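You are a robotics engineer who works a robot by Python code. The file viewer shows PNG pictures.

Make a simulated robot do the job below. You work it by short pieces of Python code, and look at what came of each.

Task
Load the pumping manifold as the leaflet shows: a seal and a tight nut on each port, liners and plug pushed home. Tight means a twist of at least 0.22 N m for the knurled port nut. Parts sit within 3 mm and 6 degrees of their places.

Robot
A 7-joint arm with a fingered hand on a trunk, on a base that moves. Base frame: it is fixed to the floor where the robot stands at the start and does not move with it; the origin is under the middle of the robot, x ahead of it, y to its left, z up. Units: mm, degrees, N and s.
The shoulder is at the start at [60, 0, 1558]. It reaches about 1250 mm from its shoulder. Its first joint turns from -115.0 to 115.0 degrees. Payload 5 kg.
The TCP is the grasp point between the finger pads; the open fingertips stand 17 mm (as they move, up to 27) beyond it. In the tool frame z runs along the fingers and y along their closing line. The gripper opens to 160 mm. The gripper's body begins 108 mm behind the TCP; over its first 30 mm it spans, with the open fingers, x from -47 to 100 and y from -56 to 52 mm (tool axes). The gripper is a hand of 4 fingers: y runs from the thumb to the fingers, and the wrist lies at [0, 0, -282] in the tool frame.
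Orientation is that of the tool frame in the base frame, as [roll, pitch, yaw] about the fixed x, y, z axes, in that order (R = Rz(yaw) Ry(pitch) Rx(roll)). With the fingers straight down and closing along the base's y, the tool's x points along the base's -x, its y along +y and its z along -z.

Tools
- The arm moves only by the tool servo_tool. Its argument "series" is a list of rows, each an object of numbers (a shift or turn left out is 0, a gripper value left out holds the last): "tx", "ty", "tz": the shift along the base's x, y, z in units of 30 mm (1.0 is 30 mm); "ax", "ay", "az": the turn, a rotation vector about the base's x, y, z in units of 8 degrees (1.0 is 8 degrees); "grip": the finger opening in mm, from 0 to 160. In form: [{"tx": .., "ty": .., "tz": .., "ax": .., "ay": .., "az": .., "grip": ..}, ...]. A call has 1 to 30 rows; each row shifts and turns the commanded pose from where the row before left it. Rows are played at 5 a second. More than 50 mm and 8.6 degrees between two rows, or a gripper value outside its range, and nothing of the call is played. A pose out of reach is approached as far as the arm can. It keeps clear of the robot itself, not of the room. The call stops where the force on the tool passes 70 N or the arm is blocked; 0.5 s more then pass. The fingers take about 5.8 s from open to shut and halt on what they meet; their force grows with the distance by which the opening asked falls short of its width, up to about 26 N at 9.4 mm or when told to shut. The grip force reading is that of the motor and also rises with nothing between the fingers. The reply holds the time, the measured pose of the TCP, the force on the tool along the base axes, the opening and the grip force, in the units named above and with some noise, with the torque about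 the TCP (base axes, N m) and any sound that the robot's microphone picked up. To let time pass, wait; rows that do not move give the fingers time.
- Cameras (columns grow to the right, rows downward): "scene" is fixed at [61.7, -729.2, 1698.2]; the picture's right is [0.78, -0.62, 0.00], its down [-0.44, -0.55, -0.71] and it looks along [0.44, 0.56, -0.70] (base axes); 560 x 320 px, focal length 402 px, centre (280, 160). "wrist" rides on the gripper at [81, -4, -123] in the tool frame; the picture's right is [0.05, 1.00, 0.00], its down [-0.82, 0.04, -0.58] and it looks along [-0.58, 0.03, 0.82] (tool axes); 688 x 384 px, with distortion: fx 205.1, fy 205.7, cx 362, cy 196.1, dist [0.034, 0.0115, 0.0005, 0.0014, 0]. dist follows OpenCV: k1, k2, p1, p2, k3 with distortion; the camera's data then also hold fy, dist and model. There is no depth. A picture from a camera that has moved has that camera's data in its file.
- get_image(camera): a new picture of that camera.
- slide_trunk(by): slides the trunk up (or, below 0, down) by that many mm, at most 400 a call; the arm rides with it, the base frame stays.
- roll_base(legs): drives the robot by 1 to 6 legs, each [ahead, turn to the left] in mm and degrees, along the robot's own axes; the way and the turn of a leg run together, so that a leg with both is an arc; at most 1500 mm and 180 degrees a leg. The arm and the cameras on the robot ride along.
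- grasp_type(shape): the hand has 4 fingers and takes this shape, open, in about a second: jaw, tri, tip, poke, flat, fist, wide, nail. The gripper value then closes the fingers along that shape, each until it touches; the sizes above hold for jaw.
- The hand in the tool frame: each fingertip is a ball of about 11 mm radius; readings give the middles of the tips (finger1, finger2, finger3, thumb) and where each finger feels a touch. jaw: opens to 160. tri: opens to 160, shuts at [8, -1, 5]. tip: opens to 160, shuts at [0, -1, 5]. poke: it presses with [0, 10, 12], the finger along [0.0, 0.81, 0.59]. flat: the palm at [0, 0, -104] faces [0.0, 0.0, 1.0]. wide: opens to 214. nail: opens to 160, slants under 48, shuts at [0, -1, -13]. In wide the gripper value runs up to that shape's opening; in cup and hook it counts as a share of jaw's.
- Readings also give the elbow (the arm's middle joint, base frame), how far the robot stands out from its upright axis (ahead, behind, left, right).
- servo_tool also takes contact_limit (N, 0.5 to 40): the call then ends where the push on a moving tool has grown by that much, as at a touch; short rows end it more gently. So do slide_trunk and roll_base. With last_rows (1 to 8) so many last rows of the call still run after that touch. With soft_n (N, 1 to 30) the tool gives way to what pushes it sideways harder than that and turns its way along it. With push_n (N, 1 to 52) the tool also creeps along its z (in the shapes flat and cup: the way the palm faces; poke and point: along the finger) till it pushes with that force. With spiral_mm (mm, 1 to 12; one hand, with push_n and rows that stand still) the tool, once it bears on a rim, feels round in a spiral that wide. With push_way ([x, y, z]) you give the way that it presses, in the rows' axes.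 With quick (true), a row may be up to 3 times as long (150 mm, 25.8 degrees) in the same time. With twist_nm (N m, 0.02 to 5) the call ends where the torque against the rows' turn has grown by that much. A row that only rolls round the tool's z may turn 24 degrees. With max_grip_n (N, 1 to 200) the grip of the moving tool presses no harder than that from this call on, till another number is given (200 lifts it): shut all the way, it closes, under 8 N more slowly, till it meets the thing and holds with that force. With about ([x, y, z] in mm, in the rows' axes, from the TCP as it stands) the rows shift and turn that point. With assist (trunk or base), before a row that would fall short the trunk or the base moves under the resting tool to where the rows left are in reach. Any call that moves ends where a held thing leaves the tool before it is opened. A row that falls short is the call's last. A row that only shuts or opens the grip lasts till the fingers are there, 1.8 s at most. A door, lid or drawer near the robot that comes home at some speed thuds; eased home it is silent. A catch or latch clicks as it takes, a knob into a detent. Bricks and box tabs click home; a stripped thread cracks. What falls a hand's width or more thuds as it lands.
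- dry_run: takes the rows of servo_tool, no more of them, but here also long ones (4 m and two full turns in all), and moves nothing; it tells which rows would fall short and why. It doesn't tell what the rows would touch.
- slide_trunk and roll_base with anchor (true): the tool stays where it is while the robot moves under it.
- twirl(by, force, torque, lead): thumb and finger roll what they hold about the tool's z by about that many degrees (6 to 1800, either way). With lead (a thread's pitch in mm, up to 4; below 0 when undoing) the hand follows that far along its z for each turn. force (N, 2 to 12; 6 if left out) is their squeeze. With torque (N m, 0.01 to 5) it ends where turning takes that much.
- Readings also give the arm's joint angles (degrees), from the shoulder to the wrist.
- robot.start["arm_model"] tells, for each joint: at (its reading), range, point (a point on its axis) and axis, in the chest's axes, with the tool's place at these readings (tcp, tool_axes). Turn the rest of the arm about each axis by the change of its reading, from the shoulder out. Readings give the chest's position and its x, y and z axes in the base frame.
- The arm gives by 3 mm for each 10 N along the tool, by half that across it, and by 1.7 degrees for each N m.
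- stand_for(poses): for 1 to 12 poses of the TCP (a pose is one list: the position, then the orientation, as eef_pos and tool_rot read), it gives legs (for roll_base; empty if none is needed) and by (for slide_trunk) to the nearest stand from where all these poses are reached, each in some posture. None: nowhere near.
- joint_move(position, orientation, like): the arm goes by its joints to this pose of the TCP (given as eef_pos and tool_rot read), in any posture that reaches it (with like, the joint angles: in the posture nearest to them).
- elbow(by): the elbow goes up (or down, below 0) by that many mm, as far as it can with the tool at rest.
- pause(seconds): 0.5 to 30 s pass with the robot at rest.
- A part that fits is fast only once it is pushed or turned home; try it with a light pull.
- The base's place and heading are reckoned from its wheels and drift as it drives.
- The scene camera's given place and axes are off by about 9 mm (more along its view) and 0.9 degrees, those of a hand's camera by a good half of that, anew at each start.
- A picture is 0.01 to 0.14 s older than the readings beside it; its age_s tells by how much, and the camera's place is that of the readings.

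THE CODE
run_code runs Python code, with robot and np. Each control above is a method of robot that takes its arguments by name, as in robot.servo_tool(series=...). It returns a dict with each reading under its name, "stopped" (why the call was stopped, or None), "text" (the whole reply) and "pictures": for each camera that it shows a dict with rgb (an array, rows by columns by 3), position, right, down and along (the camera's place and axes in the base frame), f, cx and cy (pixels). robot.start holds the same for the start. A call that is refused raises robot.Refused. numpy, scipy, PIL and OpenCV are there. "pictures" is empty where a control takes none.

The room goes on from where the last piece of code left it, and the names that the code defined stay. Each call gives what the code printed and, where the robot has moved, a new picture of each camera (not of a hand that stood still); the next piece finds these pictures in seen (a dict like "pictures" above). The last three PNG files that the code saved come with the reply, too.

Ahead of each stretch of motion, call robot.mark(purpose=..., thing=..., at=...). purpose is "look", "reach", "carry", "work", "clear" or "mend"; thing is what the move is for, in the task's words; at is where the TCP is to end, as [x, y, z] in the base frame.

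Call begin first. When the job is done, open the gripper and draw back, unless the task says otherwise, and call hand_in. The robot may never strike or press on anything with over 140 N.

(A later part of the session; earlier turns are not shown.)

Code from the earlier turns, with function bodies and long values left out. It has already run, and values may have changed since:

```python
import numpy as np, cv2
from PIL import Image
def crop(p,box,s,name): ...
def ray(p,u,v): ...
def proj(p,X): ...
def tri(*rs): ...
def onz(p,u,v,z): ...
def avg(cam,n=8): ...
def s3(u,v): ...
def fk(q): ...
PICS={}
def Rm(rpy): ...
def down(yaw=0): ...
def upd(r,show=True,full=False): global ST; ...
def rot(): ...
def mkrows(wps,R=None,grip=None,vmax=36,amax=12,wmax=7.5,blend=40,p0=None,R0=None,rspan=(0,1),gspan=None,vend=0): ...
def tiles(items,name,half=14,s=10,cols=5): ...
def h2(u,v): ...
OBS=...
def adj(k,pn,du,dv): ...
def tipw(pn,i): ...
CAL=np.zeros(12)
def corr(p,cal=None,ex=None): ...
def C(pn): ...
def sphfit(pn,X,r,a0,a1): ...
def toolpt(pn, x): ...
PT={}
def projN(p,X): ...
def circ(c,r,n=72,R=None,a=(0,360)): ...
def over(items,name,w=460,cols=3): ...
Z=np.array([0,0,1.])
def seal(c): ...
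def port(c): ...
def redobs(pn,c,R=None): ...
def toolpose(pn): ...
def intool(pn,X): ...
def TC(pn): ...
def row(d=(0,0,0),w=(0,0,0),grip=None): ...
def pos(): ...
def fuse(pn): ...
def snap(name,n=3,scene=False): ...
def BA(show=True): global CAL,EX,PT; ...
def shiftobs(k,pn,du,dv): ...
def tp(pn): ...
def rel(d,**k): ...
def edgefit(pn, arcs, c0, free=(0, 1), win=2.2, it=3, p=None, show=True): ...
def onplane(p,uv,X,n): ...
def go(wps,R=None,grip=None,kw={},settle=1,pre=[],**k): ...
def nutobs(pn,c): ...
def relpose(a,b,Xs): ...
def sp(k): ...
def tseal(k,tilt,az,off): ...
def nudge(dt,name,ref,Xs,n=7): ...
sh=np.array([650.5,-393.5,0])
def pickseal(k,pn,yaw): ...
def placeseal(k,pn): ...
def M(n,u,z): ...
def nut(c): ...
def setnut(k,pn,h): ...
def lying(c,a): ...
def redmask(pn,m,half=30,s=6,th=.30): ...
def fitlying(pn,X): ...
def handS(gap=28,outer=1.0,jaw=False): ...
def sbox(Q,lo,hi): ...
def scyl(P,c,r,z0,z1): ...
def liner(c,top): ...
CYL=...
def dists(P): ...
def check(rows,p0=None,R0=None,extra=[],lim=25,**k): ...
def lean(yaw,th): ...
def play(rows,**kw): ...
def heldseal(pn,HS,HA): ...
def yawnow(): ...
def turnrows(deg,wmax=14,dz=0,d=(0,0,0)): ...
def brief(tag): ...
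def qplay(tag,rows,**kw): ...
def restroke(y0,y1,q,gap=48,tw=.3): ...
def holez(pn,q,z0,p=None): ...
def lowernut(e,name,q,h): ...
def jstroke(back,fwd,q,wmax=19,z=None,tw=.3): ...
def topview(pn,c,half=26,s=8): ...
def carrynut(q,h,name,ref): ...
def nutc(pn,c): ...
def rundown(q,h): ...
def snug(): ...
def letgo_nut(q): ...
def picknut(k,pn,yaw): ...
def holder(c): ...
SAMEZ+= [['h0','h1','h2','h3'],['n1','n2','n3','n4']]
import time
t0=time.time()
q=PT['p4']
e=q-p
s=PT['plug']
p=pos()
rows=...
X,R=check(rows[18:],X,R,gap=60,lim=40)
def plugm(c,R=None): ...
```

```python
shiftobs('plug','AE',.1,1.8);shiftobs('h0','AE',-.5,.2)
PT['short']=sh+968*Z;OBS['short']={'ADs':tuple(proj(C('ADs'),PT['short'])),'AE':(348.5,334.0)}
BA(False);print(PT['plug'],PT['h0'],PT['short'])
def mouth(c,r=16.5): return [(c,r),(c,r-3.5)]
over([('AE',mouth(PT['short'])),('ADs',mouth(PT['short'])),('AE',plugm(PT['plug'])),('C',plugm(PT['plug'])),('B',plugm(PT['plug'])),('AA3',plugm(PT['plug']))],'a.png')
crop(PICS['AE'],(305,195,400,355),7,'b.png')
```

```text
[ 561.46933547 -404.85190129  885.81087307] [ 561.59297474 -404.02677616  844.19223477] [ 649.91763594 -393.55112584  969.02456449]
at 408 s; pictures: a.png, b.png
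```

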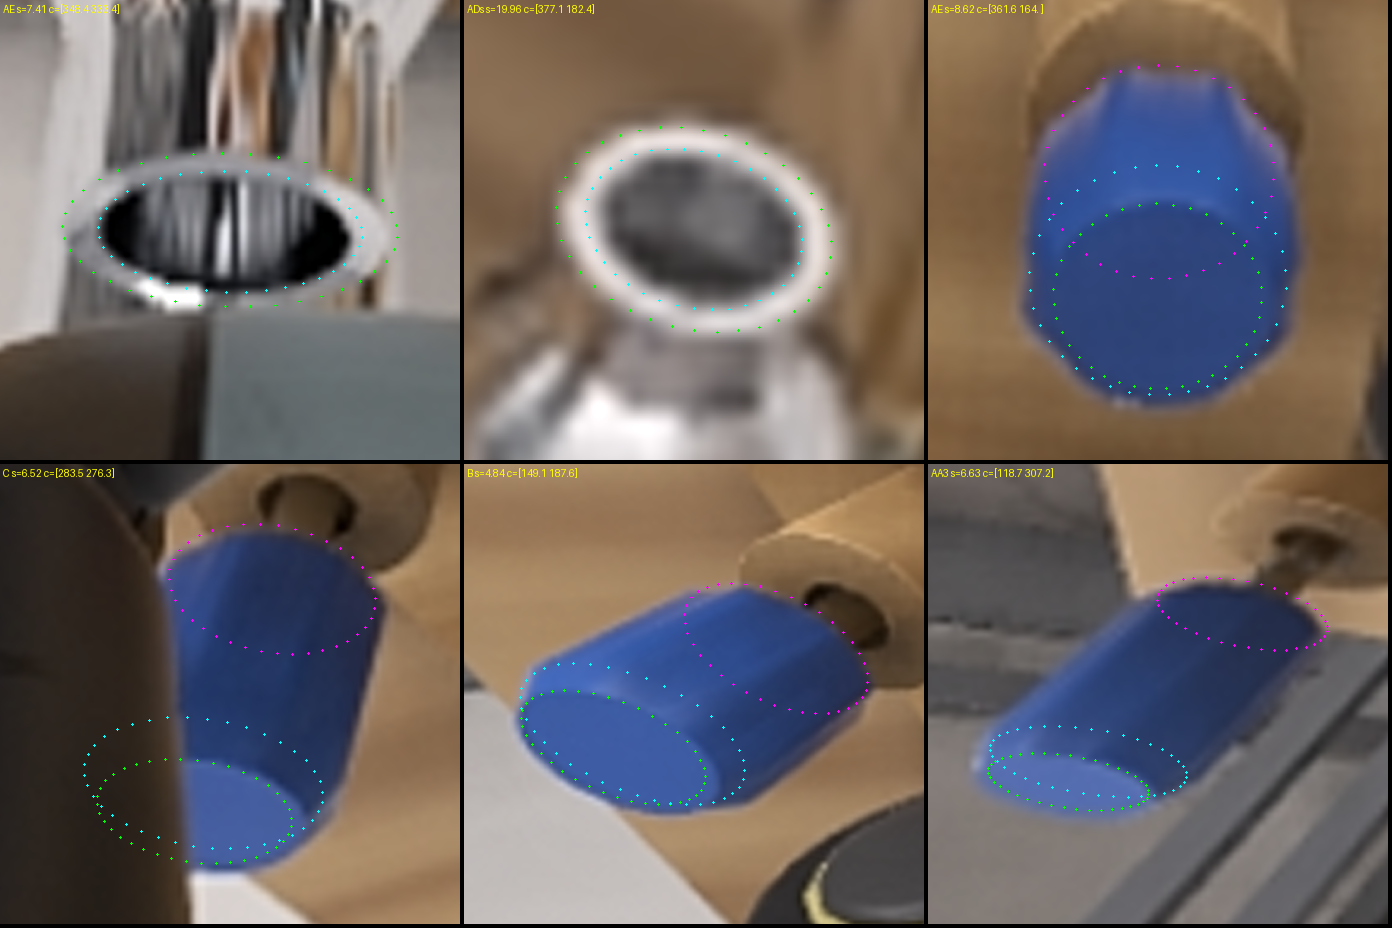

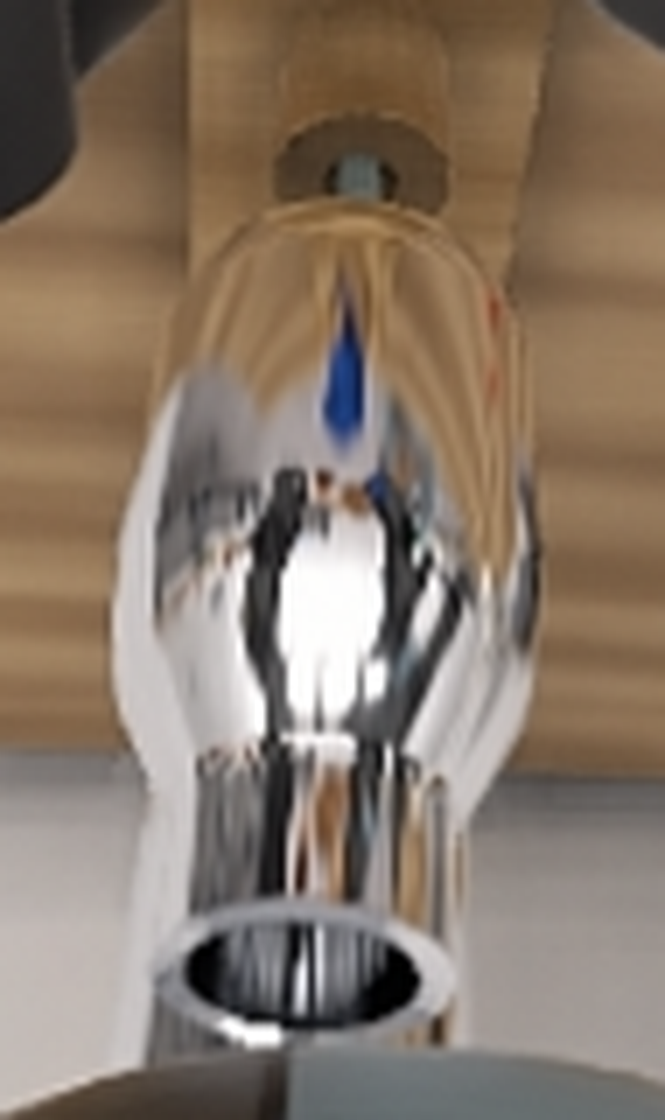

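```python
t,R=tp('AE');c=onz(C('AE'),*OBS['plug']['AE'],886.5);print(c)
e=c+R.apply([0,.6,0])-t;e[2]=879.5-t[2]
r=qplay('grip',rel(e,vmax=12,amax=6)+[row(),row(grip=0),row(grip=0)],max_grip_n=14)
assert 18<r['finger_gap']<30 and r['grasp_force']>8
snap('AE2');t2,R2=tp('AE2');hp=R2.inv().apply(c-t2);print(hp)
CYL.pop('plug');q=(PT['n3']+PT['p3']+15.6*Z)/2;p=pos()
robot.mark(purpose='carry',thing='plug',at=[q[0],q[1],915])
rows=mkrows([[p[0],p[1],990],[580,-290,995],[q[0],q[1],995],[q[0],q[1],976]],down(10),vmax=30,amax=5,blend=[45,60,15]);check(rows,gap=27,extra=[[0,0,68,5]])
r=qplay('carry',rows+[row(),row()]);snap('AF',n=6,scene=True);t,R=tp('AF');print(t)
cc=t+R.apply(hp)
over([('AE2',plugm(c)+[(PT['h0'],15),(PT['h0'],5.5)],40),('AF',plugm(cc)+[(cc-70*Z,4)]+nut(q)[:2],45),('AFs',plugm(cc)+[(cc-70*Z,4)]+nut(q)[:2])],'a.png',w=520)
```

```text
[ 561.5 -404.8  886.5]
grip 410.6 [ 561.9 -403.7  879. ] yaw 10.0 F [-0.7, 0.6, 1.0] T [0.02, 0.01, 0.0] gap 24.3 14.0 None ['touch: [-, [-0.7, 13.9, 5.7], -, [-0.3, -13.3, 4.8]]']
[ 0.55363135 -1.49225061 -7.2289075 ]
22 {'table': (6.4, 'held', 0), 'p3': (13.5, 'held', 21)}
carry 415.5 [707.4 -92.8 976.8] yaw 10.0 F [0.0, 0.5, -0.4] T [-0.02, 0.01, 0.05] gap 24.2 13.9 None ['touch: [-, [-0.7, 15.3, 5.6], -, [1.2, -13.3, 4.0]]']
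[707.25347349 -92.8378424  976.90008853]
at 416 s; pictures: scene, wrist, a.png
```

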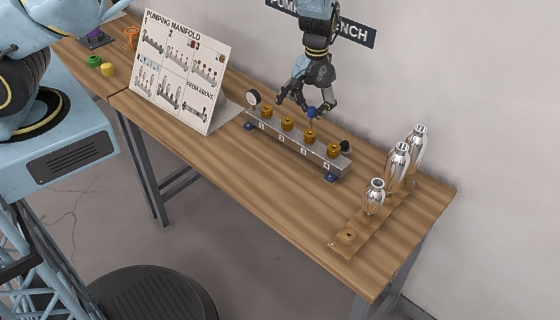

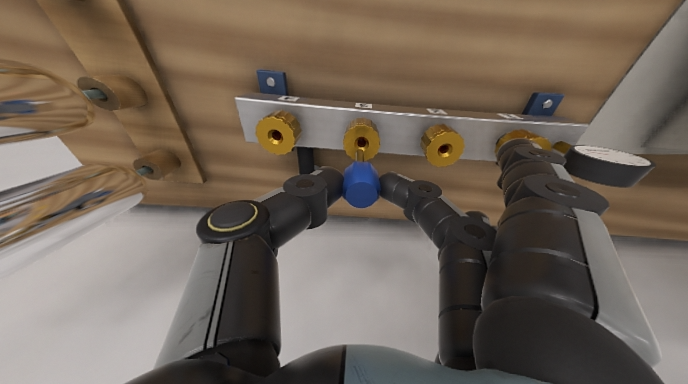

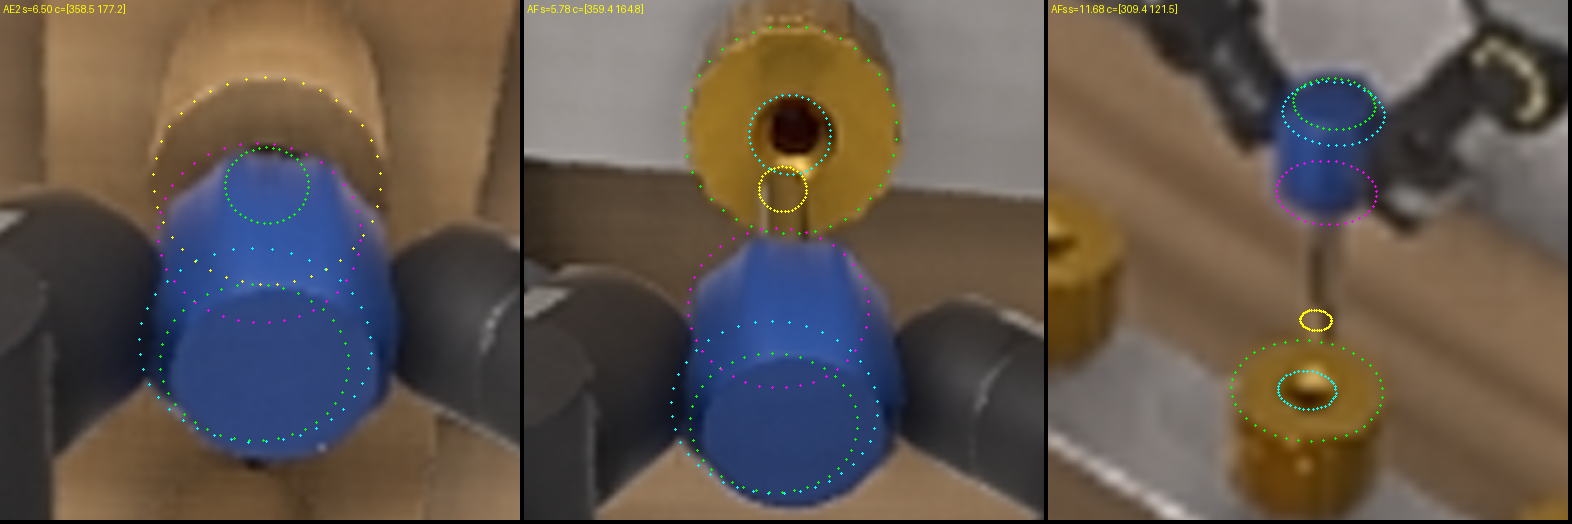

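```python
tiles([('AF','tip',proj(C('AF'),cc-74*Z)),('AFs','tip',proj(C('AFs'),cc-74*Z))],'a.png',half=16,s=20,cols=2)
a=PICS['AFs']['rgb'].astype(float)-PICS['ADs']['rgb'];PICS['diff']=dict(PICS['AFs'],rgb=np.clip(128+2*a,0,255).astype(np.uint8))
tiles([('diff','tip',proj(C('AFs'),cc-74*Z))],'b.png',half=16,s=20,cols=1)
for k in('n2','n4'): OBS[k]['AF']=tuple(proj(C('AF'),nutc('AF',PT[k])))
```

```text
AF edge [693.4   -3.51 889.7 ] n 39 rms 0.15 mean -0.04
AF edge [ 720.83 -181.63  889.7 ] n 38 rms 0.12 mean -0.0
at 416 s; pictures: a.png, b.png
```

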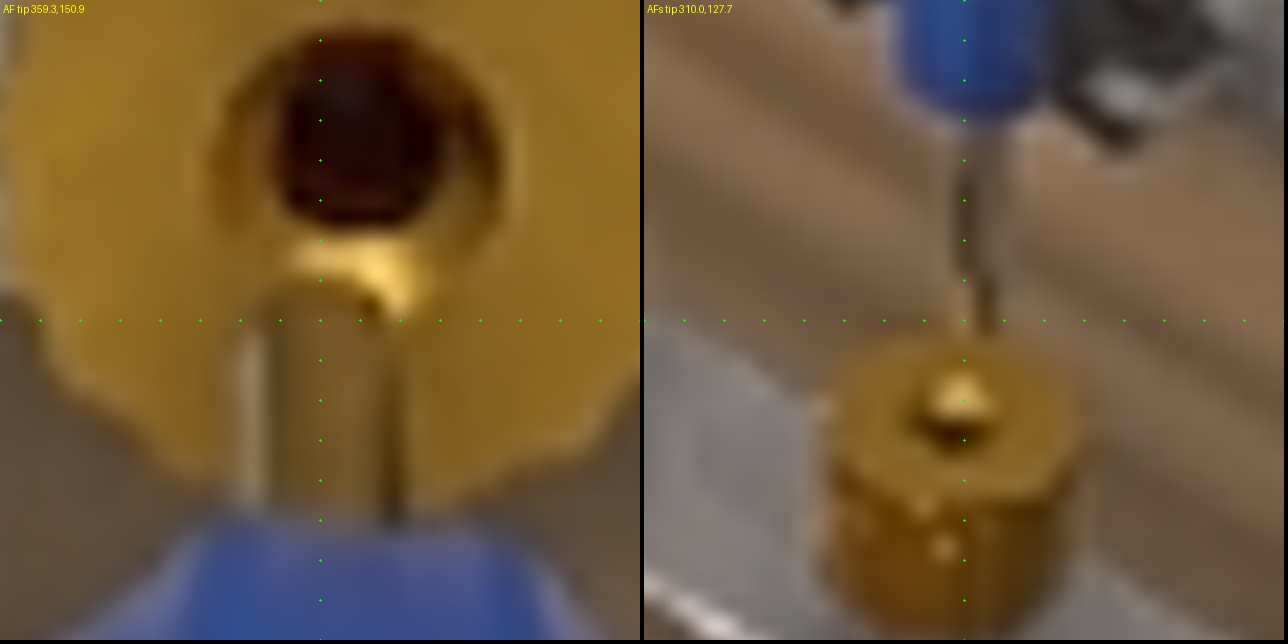

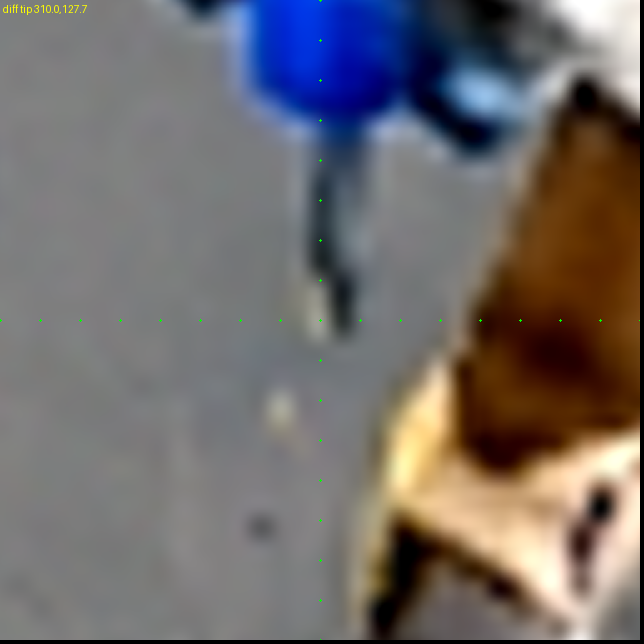

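```python
tipw_=onz(C('AF'),359.4,151.5,t[2]-66.5);hole=onz(C('AF'),361.1,143.1,889.7);e=hole-tipw_;print(tipw_,hole,e)
rows=rel([e[0],e[1],e[2]+3],vmax=5,amax=5,vend=3)+[row([0,0,-2.5])]*18
r=qplay('lower',rows,contact_limit=3);snap('AF2');t,R=tp('AF2');print(t,'tip depth',889.7-(t[2]-66.5))
crop(PICS['AF2'],(300,120,420,220),7,'a.png')
```

```text
[707.4 -94.2 910.4] [706.4 -92.9 889.7] [ -1.    1.3 -20.7]
lower 420.4 [706.2 -92.  918.9] yaw 10.0 F [0.2, -1.0, -0.4] T [0.04, 0.03, -0.01] gap 24.2 14.2 stopped in row 22: the force on the tool changed by as much as was asked; the commanded pose now lies on the row's line, as far along as the tool got ['touch: [-, [-1.5, 14.3, 5.7], -, [0.2, -14.0, 3.6]]', 'heard: snap']
[705.78457714 -92.16570295 918.89796779] tip depth 37.30203220771352
at 420 s; pictures: scene, wrist, a.png
```

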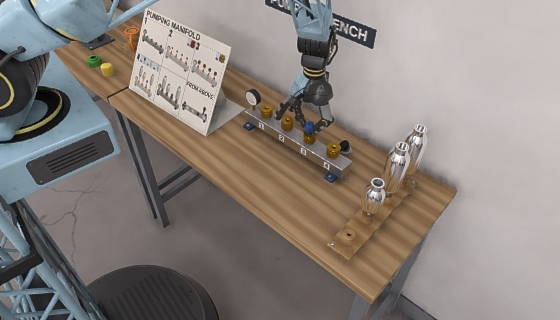

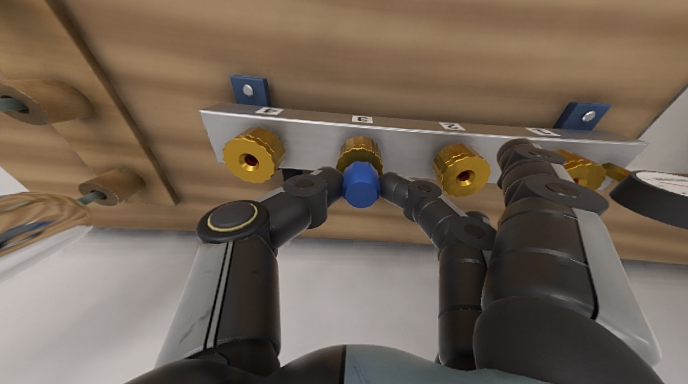

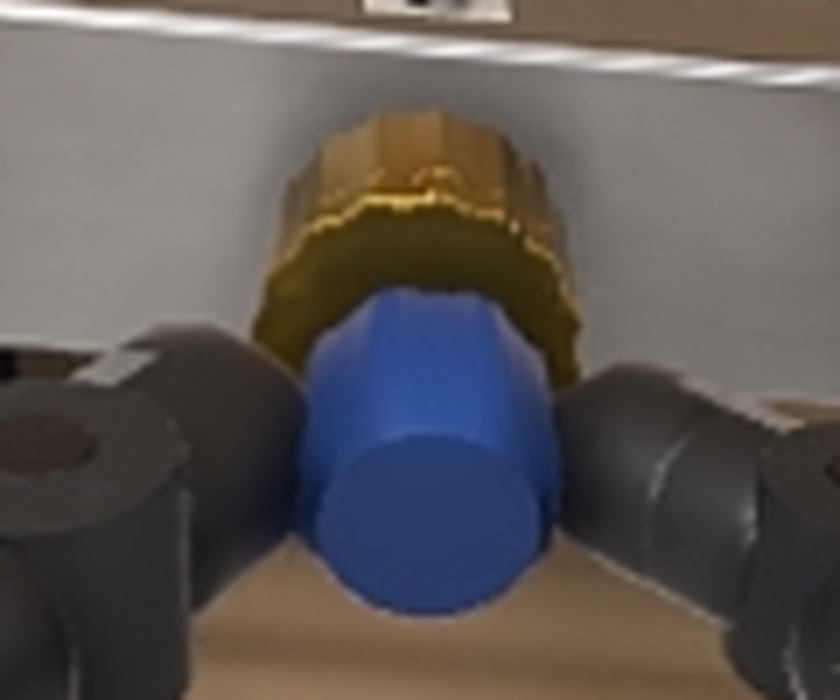

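```python
robot.mark(purpose='work',thing='plug',at=[q[0],q[1],915])
r=qplay('press',[row([0,0,-1.2])]*12,contact_limit=12);snap('AF3',scene=True);t,R=tp('AF3');print(t,'tip depth',889.7-(t[2]-66.5),r['fingertips'])
relpose('AF2','AF3',[PT['n2'],PT['n4'],PT['foot4'],PT['foot1']])
crop(PICS['AF3'],(300,120,420,220),7,'a.png')
```

```text
press 422.3 [706.6 -92.9 919.2] yaw 10.0 F [2.5, -1.9, 2.8] T [0.02, -0.02, -0.02] gap 24.2 13.5 stopped in row 7: the force on the tool changed by as much as was asked; the commanded pose now lies on the row's line, as far along as the tool got ['touch: [-, [-1.1, 13.7, 5.8], -, [0.0, -14.2, 3.8]]']
[705.93533568 -92.87276523 918.9154131 ] tip depth 37.28458690001764 [[30.4, 98.7, 3.0], [-0.4, 21.8, 5.7], [-30.0, 94.8, 4.0], [0.0, -23.3, 3.7]]
AF2 AF3 [ 0.   -0.45 -0.49] tool [ 0.07 -0.44  0.49] 0.07
at 422 s; pictures: scene, wrist, a.png
```

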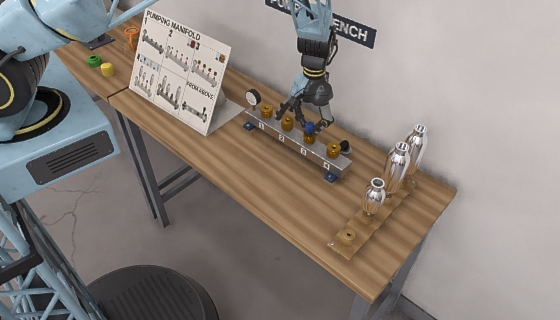

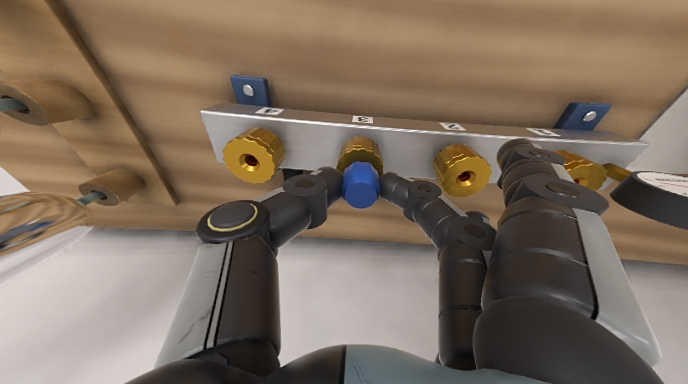

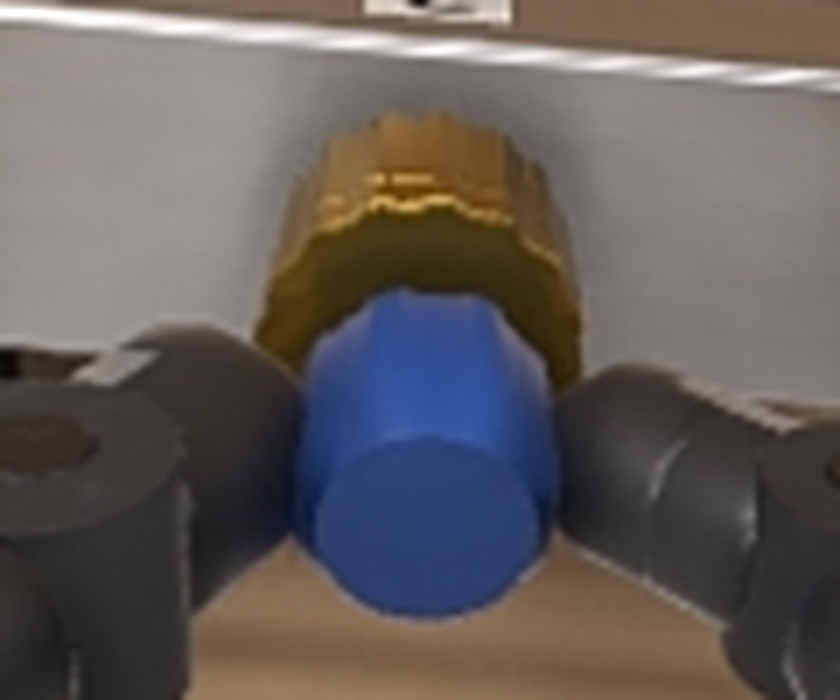

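```python
r=qplay('pull',[row([0,0,.9])]*3+[row(),row()]);print(r.get('mean force'));snap('AF4');relpose('AF2','AF4',[PT['n2'],PT['n4'],PT['foot4'],PT['foot1']])
crop(PICS['AF4'],(300,120,420,220),7,'a.png')
```

```text
pull 423.3 [706.3 -93.2 918.9] yaw 10.0 F [-1.9, -2.9, -1.7] T [0.05, 0.0, -0.03] gap 23.9 13.5 None ['touch: [-, [-1.6, 14.3, 6.2], -, [-0.4, -13.5, 3.6]]']
[-1.15, -2.05, -1.65]
AF2 AF4 [ 0.06 -0.28  0.11] tool [-0.01 -0.29 -0.11] 0.07
at 423 s; pictures: scene, wrist, a.png
```

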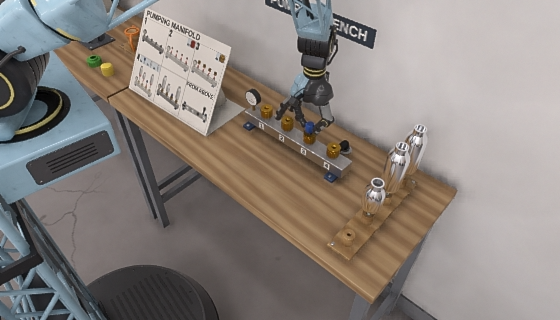

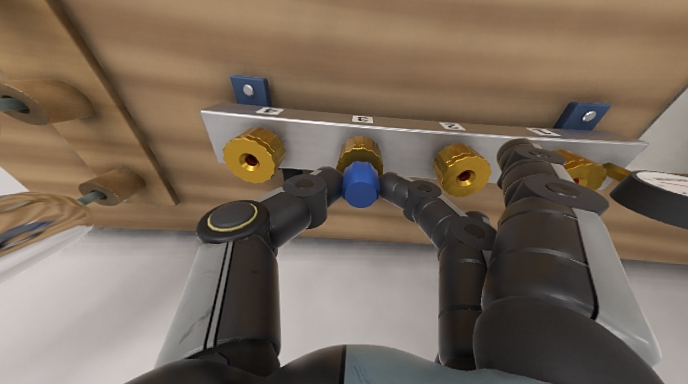

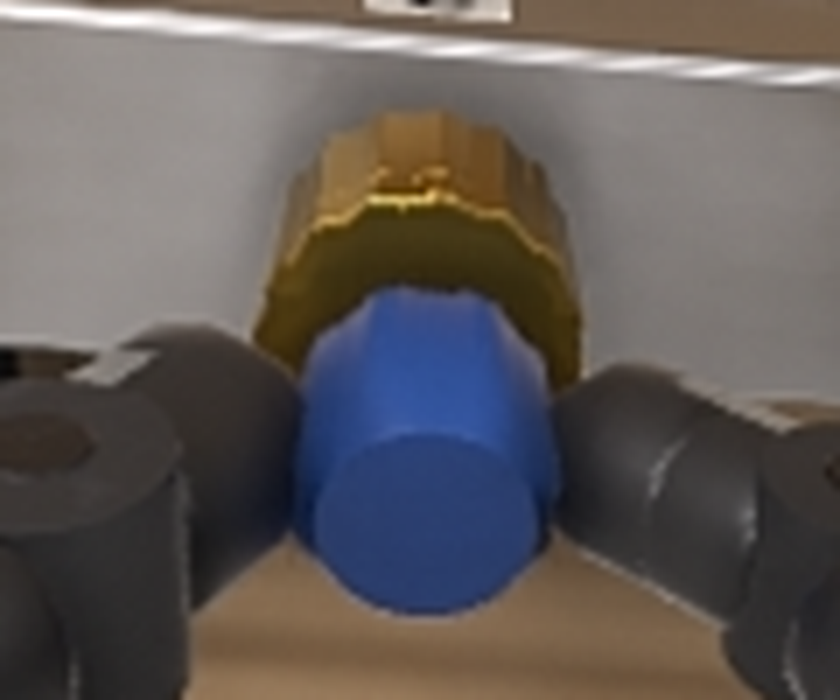

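```python
CYL['p3'].append((PT['p3'],14,889,926))
CYL['short']=[(PT['short'],29,865,940),(PT['short'],17,940,969)]
for k in('tall1','tall2'): CYL[k]=[(PT[k],30,865,1000),(PT[k],17,1000,1030)]
s=PT['short']
for yw in(10,20,30): check([row()],[s[0],s[1],965.5],down(yw),gap=46,outer=0,lim=50)
p=pos();robot.mark(purpose='clear',thing='plug',at=[p[0],p[1],955])
r=qplay('open',[row(grip=46)])
robot.mark(purpose='reach',thing='liner',at=[s[0],s[1],965])
rows=mkrows([[p[0],p[1],985],[s[0]-12,s[1]+110,1020],[s[0],s[1],1020],[s[0],s[1],996]],down(20),vmax=30,amax=8,blend=[35,50,20],rspan=(.2,.7));X,R=check(rows,gap=46,lim=50)
r=qplay('to short',rows+[row(),row()]);snap('AG',n=6,scene=True);print(tp('AG')[0])
over([('AG',mouth(s)+[(s-45*Z,28),(s-80*Z,28)]),('AG',mouth(PT['tall1'])),('AG',[(PT['h0'],15),(PT['h0'],5.5)])],'a.png',w=520)
```

```text
1 {'short': (5.5, 'thumb', 0)}
1 {'short': (5.5, 'mid', 0), 'tall1': (45.3, 'thumb', 0)}
1 {'short': (5.5, 'mid', 0), 'tall1': (38.2, 'thumb', 0)}
open 425.0 [705.6 -92.2 919.9] yaw 10.0 F [0.1, -0.5, 1.0] T [0.01, -0.03, 0.0] gap 46.9 0.1 None []
17 {'p2': (32.7, 'mid', 0), 'p3': (6.6, 'thumb', 0), 'p4': (33.1, 'thumb', 0), 'short': (15.9, 'mid', 16), 'tall1': (39.8, 'thumb', 13)}
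to short 429.0 [ 650.3 -394.4  996.1] yaw 20.3 F [-0.8, 0.0, 0.4] T [-0.01, 0.0, 0.0] gap 46.9 0.0 None []
[ 649.97268183 -394.21251197  995.9164251 ]
at 429 s; pictures: scene, wrist, a.png
```

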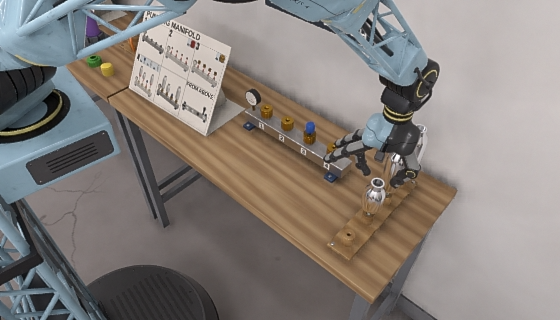

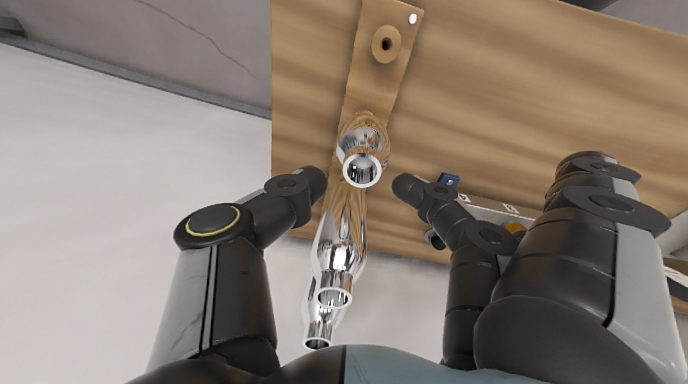

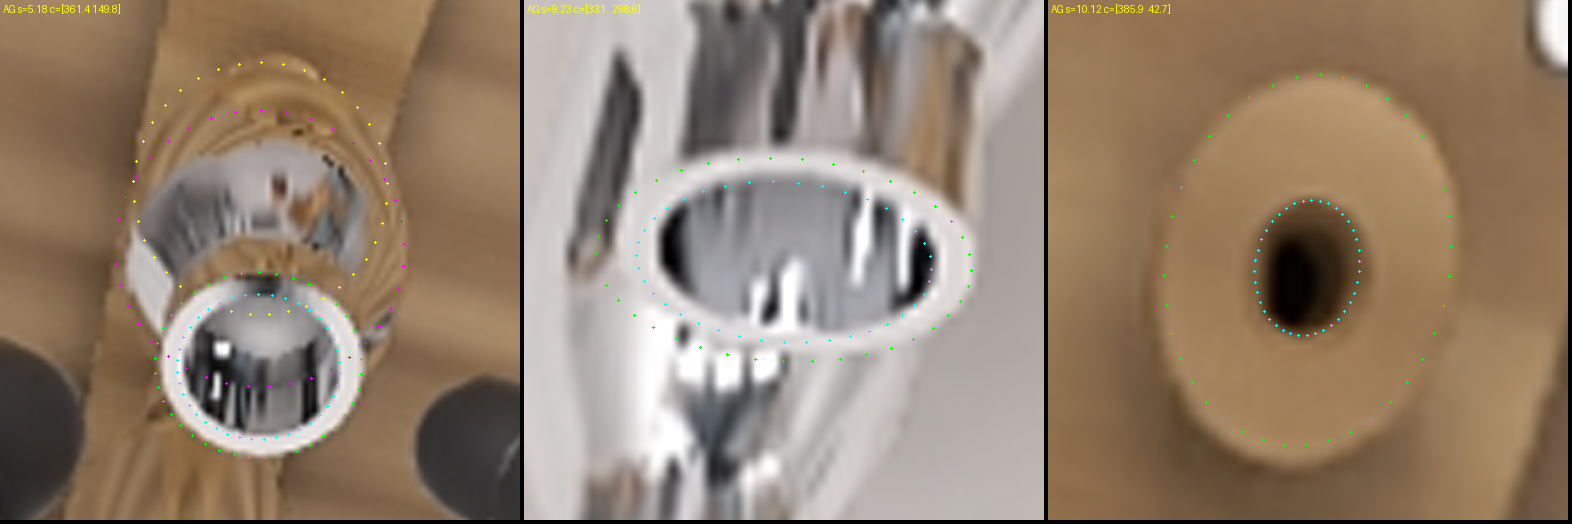

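```python
shiftobs('short','AG',.65,.1);shiftobs('tall1','AG',1.5,-.8);shiftobs('h0','AG',.1,.8);adj('short','AE',-.4,.3);OBS['tall2']['AG']=(317.3,343.2)
BA(False);print({k:PT[k].round(1) for k in('short','tall1','tall2','h1','h2','h3')},CAL.round(2))
def mouth(c,r=16): return [(c,r),(c,r-3.7)]
over([('AG',mouth(PT['tall2']))],'b.png')
t,R=tp('AG');s=PT['short'];e=s+R.apply([0,.5,0])-t;e[2]=s[2]-3.8-t[2]
r=qplay('lower',rel(e,vmax=11,amax=6)+[row(),row()]);snap('AG2');t,R=tp('AG2');print(t,R.inv().apply(s-t))
over([('AG2',mouth(s)+[(s-45*Z,28),(s-80*Z,28)],55)],'a.png',w=700)
```

```text
{'short': array([ 649.7, -393.7,  969.4]), 'tall1': array([ 737.9, -381.4, 1029.5]), 'tall2': array([ 826.2, -368. , 1029.4]), 'h1': array([ 650.5, -390.8,  844.1]), 'h2': array([ 740.1, -377.3,  844.2]), 'h3': array([ 828.9, -363.8,  844.2])} [ 1.23  1.72 -1.91  0.3   0.02 -0.45  0.42  5.42 -9.72 -1.12  1.    0.23]
lower 430.5 [ 650.9 -391.9  966.3] yaw 20.3 F [0.3, -0.5, -0.4] T [0.02, 0.02, 0.0] gap 46.9 0.1 None []
[ 650.72024382 -391.57097556  966.26787316] [ 1.65867958 -1.65002609 -3.18327089]
at 431 s; pictures: scene, wrist, b.png, a.png
```

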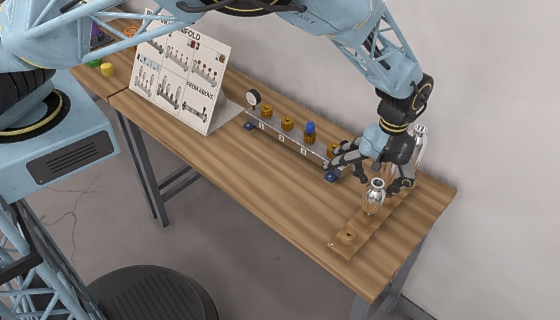

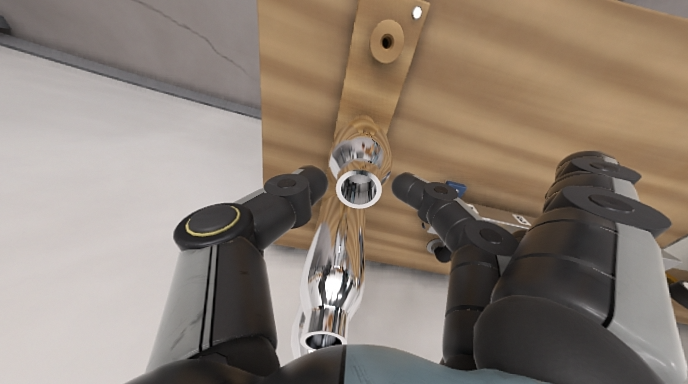

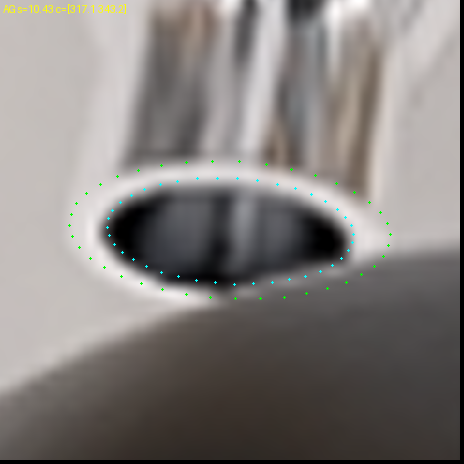

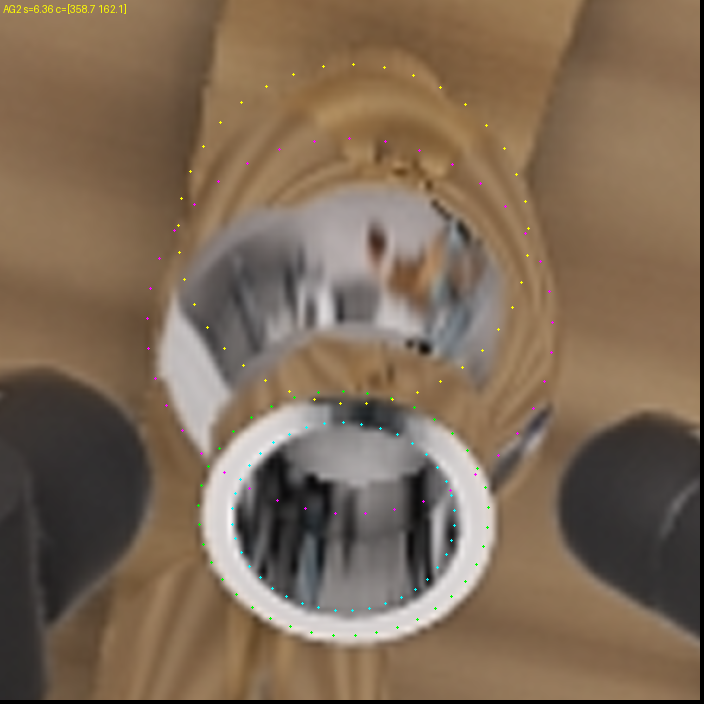

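```python
r=qplay('grip',[row(R.apply([.4,0,0]),grip=0),row(grip=0),row(grip=0)],max_grip_n=7)
snap('AG3',scene=True)
assert 24<r['finger_gap']<36 and r['grasp_force']>4 and np.linalg.norm(r['force'])<4
CYL.pop('short');q=(PT['n2']+PT['p2']+15.6*Z)/2;p=pos()
robot.mark(purpose='carry',thing='liner',at=[q[0],q[1],1005])
r=qplay('lift',rel([0,0,60],vmax=14,amax=4),max_grip_n=12)
snap('AG4',n=6,scene=True)
im=Image.new('RGB',(1500,750))
for i,pn in enumerate(('AG2','AG3','AG4')):
    im.paste(Image.fromarray(PICS[pn]['rgb']).crop((320,105,402,225)).resize((492,720),Image.LANCZOS),(500*i,0))
im.save('a.png');crop(PICS['AG4s'],(340,130,420,230),9,'b.png')
```

```text
grip 432.6 [ 649.9 -392.3  965.8] yaw 20.3 F [-0.3, -0.3, 0.1] T [0.03, -0.02, -0.01] gap 27.6 7.3 None ['touch: [-, [0.9, 15.7, 7.0], -, [-1.8, -16.1, 4.4]]']
lift 434.6 [ 647.6 -391.2 1026.3] yaw 20.3 F [-0.1, -0.2, -1.8] T [-0.01, 0.0, 0.0] gap 27.2 11.6 None ['touch: [-, [1.0, 15.6, 7.4], -, [-2.1, -16.5, 3.4]]']
at 435 s; pictures: scene, wrist, a.png, b.png
```

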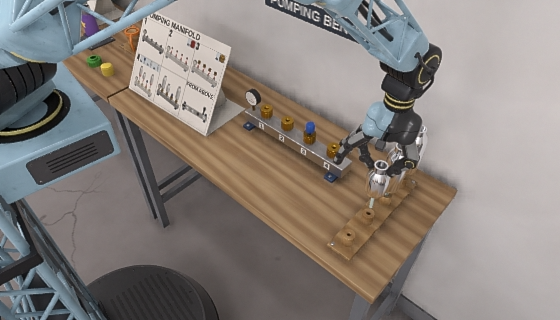

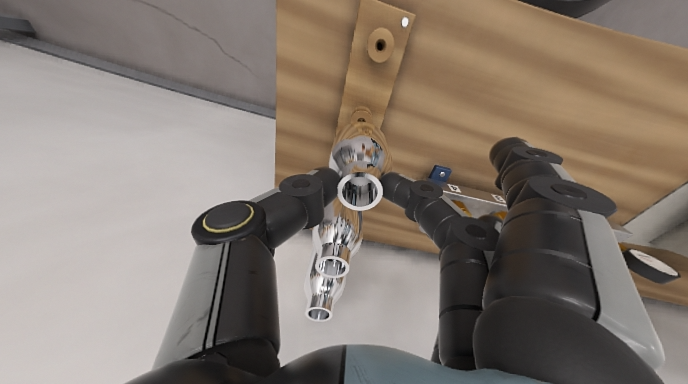

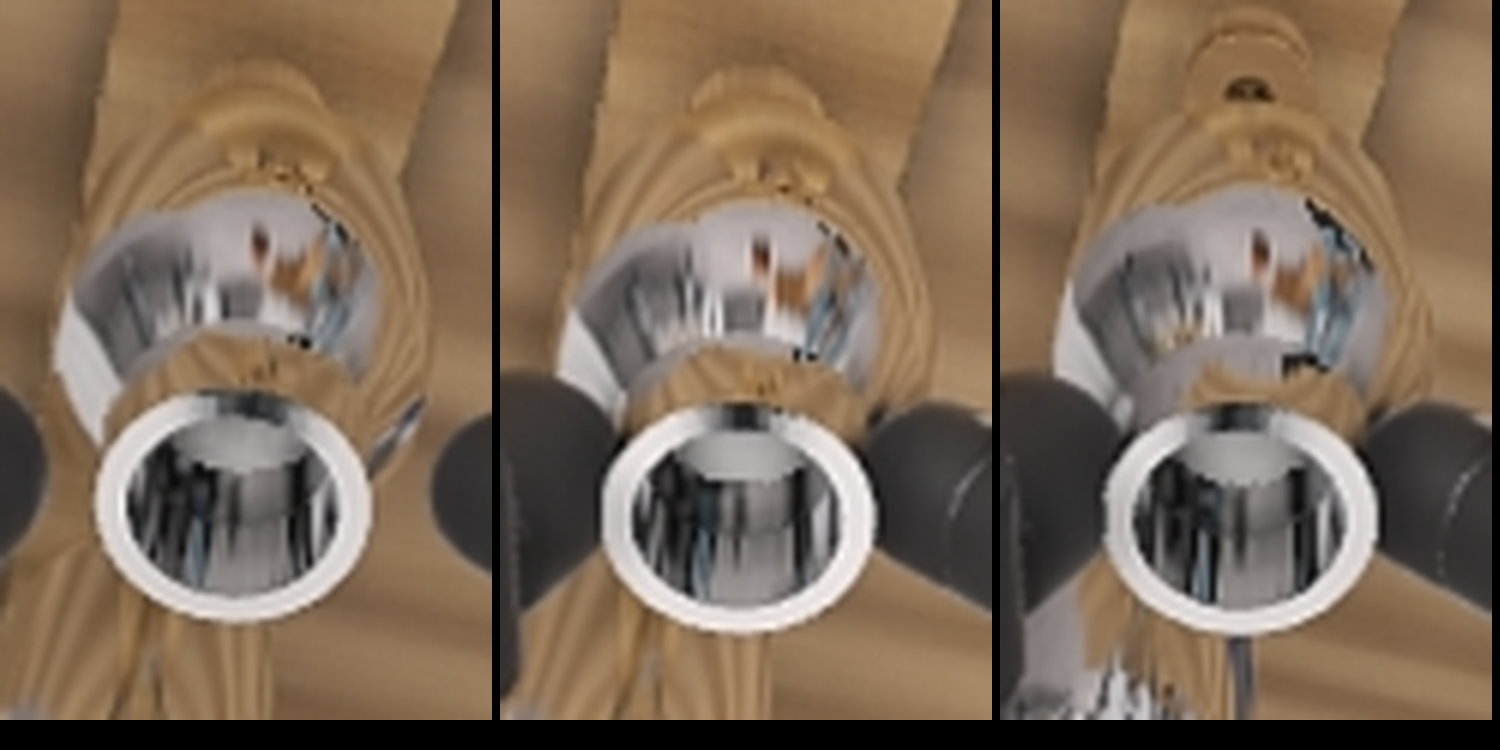

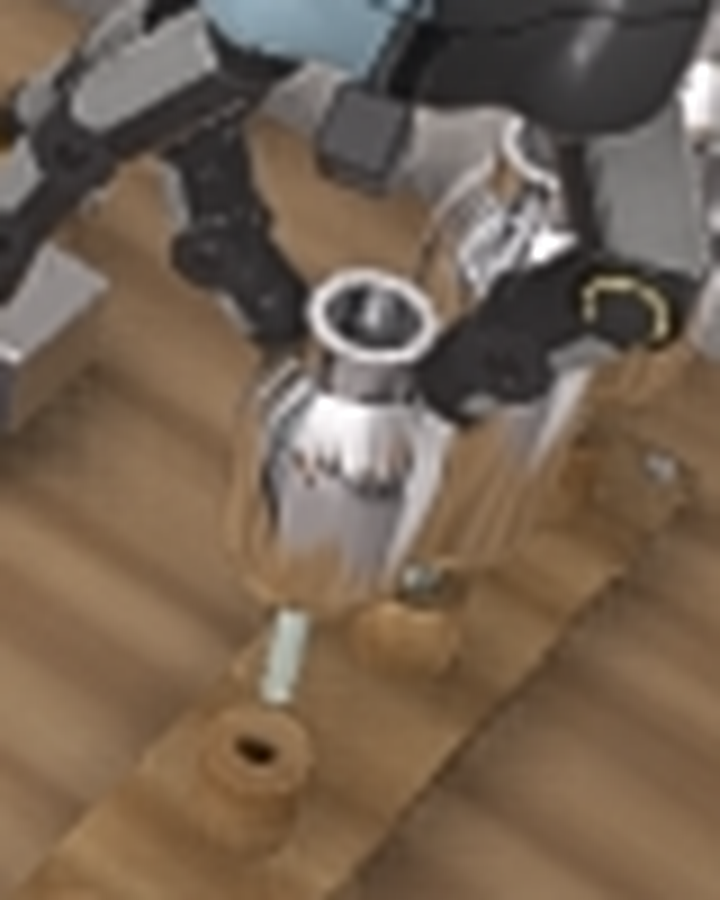

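```python
t3,R3=tp('AG3');TIP=R3.inv().apply(PT['h1']+[.1,.4,-31]-t3);print(TIP)
tipg=TIP+[0,-2.2,0];Rf=down(-45);o=q-Rf.apply(tipg);p=pos()
ex=[[0,0,z,29] for z in(45,60,72)]+[[0,0,z,5] for z in(110,130,148)]
rows=mkrows([[p[0],p[1]+30,1075],[650,-130,1090],[o[0],o[1],1085],o+14*Z],Rf,vmax=28,amax=5,wmax=6,blend=[30,60,22],rspan=(.3,.92));check(rows,gap=32,extra=ex,lim=40)
r=qplay('carry',rows+[row(),row()]);snap('AH',n=8,scene=True);t,R=tp('AH');print(t,t+R.apply(tipg)-q)
def strip(pns,name,box=(320,105,402,225)):
    im=Image.new('RGB',(500*len(pns),(box[3]-box[1])*6))
    for i,pn in enumerate(pns): im.paste(Image.fromarray(PICS[pn]['rgb']).crop(box).resize(((box[2]-box[0])*6,(box[3]-box[1])*6),Image.LANCZOS),(500*i,0))
    im.save(name)
strip(('AG3','AG4','AH'),'a.png')
def tipat(pn,tipg): t,R=tp(pn);return t+R.apply(tipg)
over([('AG4s',[(tipat('AG4',tipg),4),(tipat('AG4',tipg)+30*Z,4),(PT['h1'],5.5),(PT['h1'],15)]),('AHs',[(tipat('AH',tipg),4),(tipat('AH',tipg)+30*Z,4)]+nut(q)[:2])],'b.png',w=700)
```

```text
[ -1.46820468   1.33853651 152.49730528]
23 {'tall1': (31.2, 'held', 2), 'p3': (26.5, 'held', 15), 'p2': (13.8, 'held', 22)}
carry 439.7 [ 696.1   -2.4 1056.6] yaw -45.2 F [0.1, 1.1, -0.8] T [0.04, -0.01, 0.0] gap 27.1 11.7 None ['touch: [-, [1.3, 16.0, 6.6], -, [-1.7, -16.2, 4.3]]']
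[ 695.99667868   -2.1106421  1056.60390046] [ 3.09158563  0.50021884 14.27467255]
at 440 s; pictures: scene, wrist, a.png, b.png
```

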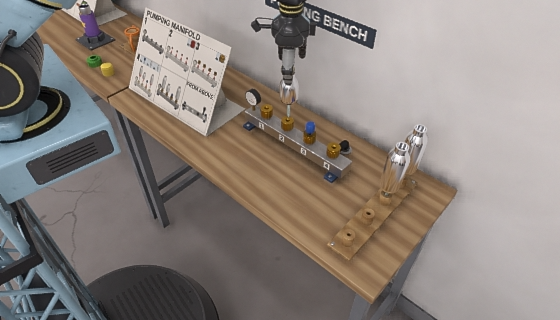

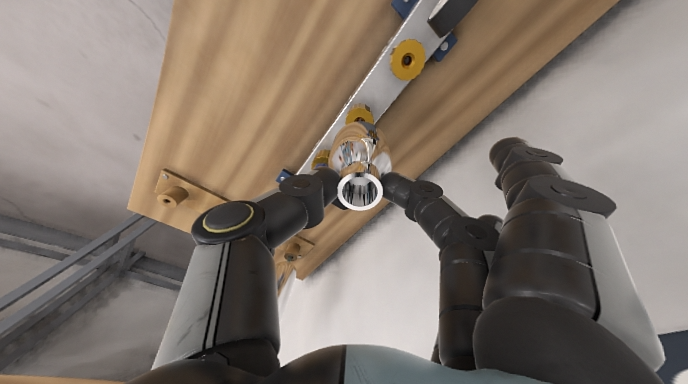

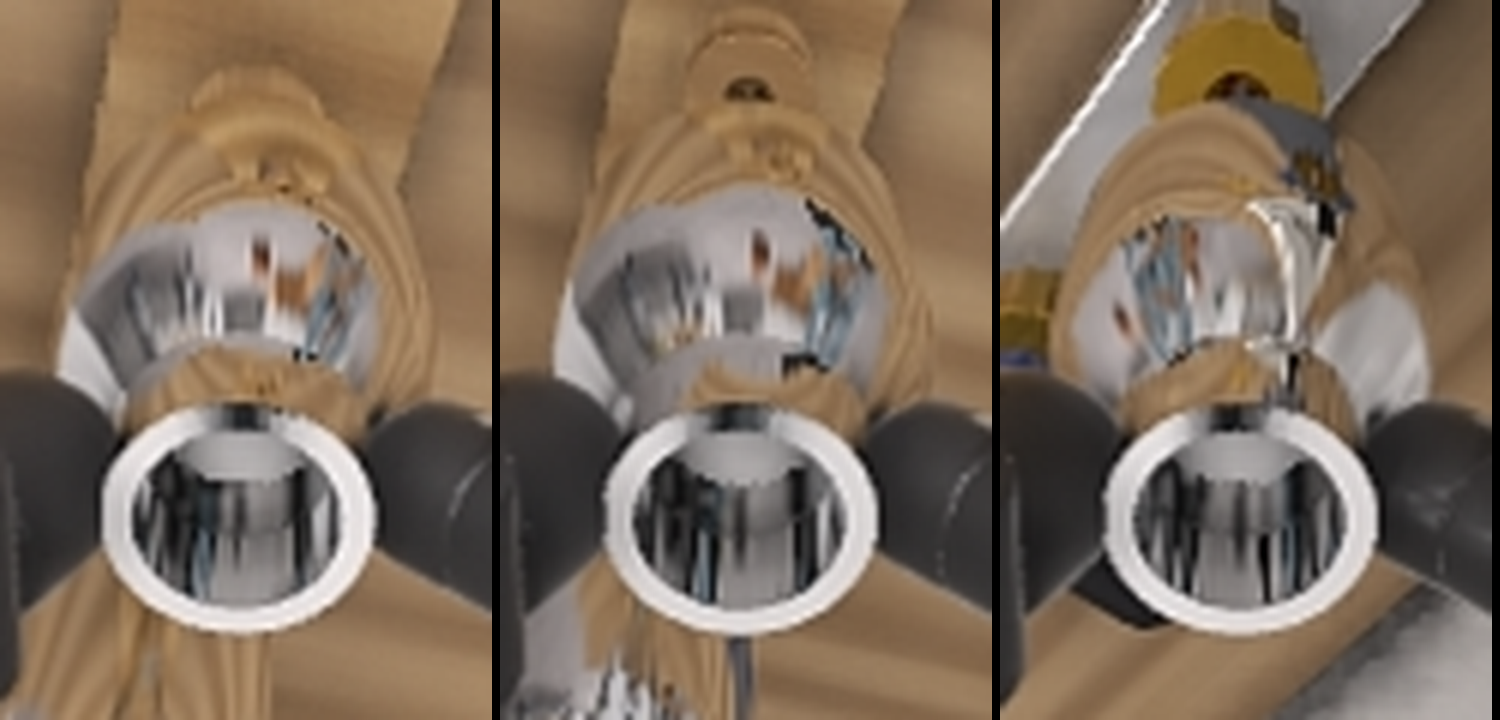

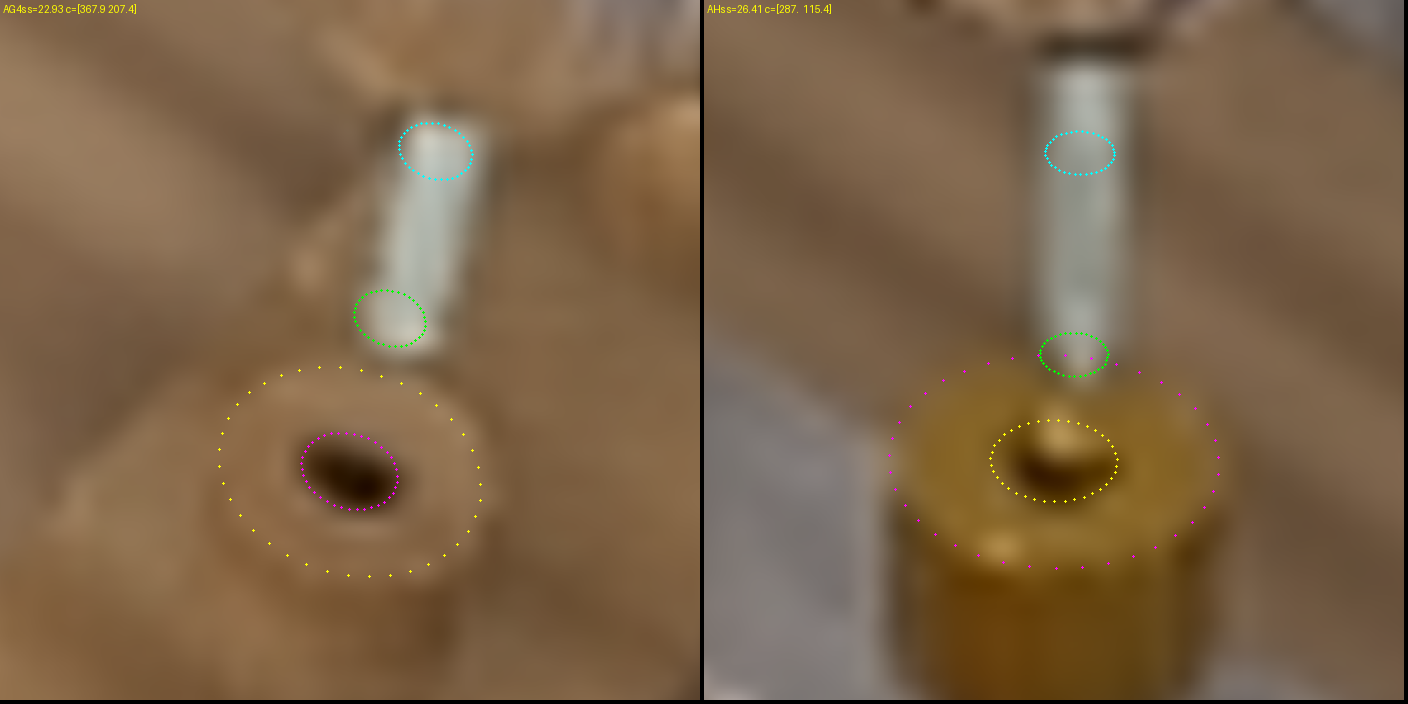

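```python
c1=nutc('AH',PT['n1']);print(c1-PT['n1'],proj(C('AH'),q),320-.5+238/6)
e=q-tipat('AH',tipg+[-.3,-.6,0])+.5*(c1-PT['n1']);print(e)
rows=rel([e[0],e[1],e[2]+4],vmax=3,amax=3,vend=2)+[row([0,0,-2])]*6+[row([0,0,-2.5])]*15
r=qplay('lower',rows,contact_limit=2.2);snap('AH2',n=6,scene=True);t,R=tp('AH2');print(t,'tip',tipat('AH2',tipg)-q)
strip(('AH','AH2'),'a.png');crop(PICS['AH2s'],(260,70,320,145),10,'b.png')
```

```text
AH edge [679.63  84.4  889.9 ] n 40 rms 0.08 mean -0.09
[ 0.29522511 -0.50485018  0.0258759 ] [359.08689622 122.31872982] 359.1666666666667
[ -2.72965253  -0.11698319 -14.26319226]
lower 444.8 [ 692.1   -3.8 1005.7] yaw -45.2 F [2.0, 0.1, -1.4] T [0.03, -0.03, -0.04] gap 26.6 12.6 stopped in row 23: the force on the tool changed by as much as was asked; the commanded pose now lies on the row's line, as far along as the tool got ['touch: [-, [1.2, 15.6, 7.2], -, [-1.9, -16.1, 3.9]]', 'heard: snap']
[ 692.10706232   -3.84316811 1005.60860553] tip [ -0.67252321  -1.05065241 -36.72268859]
at 445 s; pictures: scene, wrist, a.png, b.png
```

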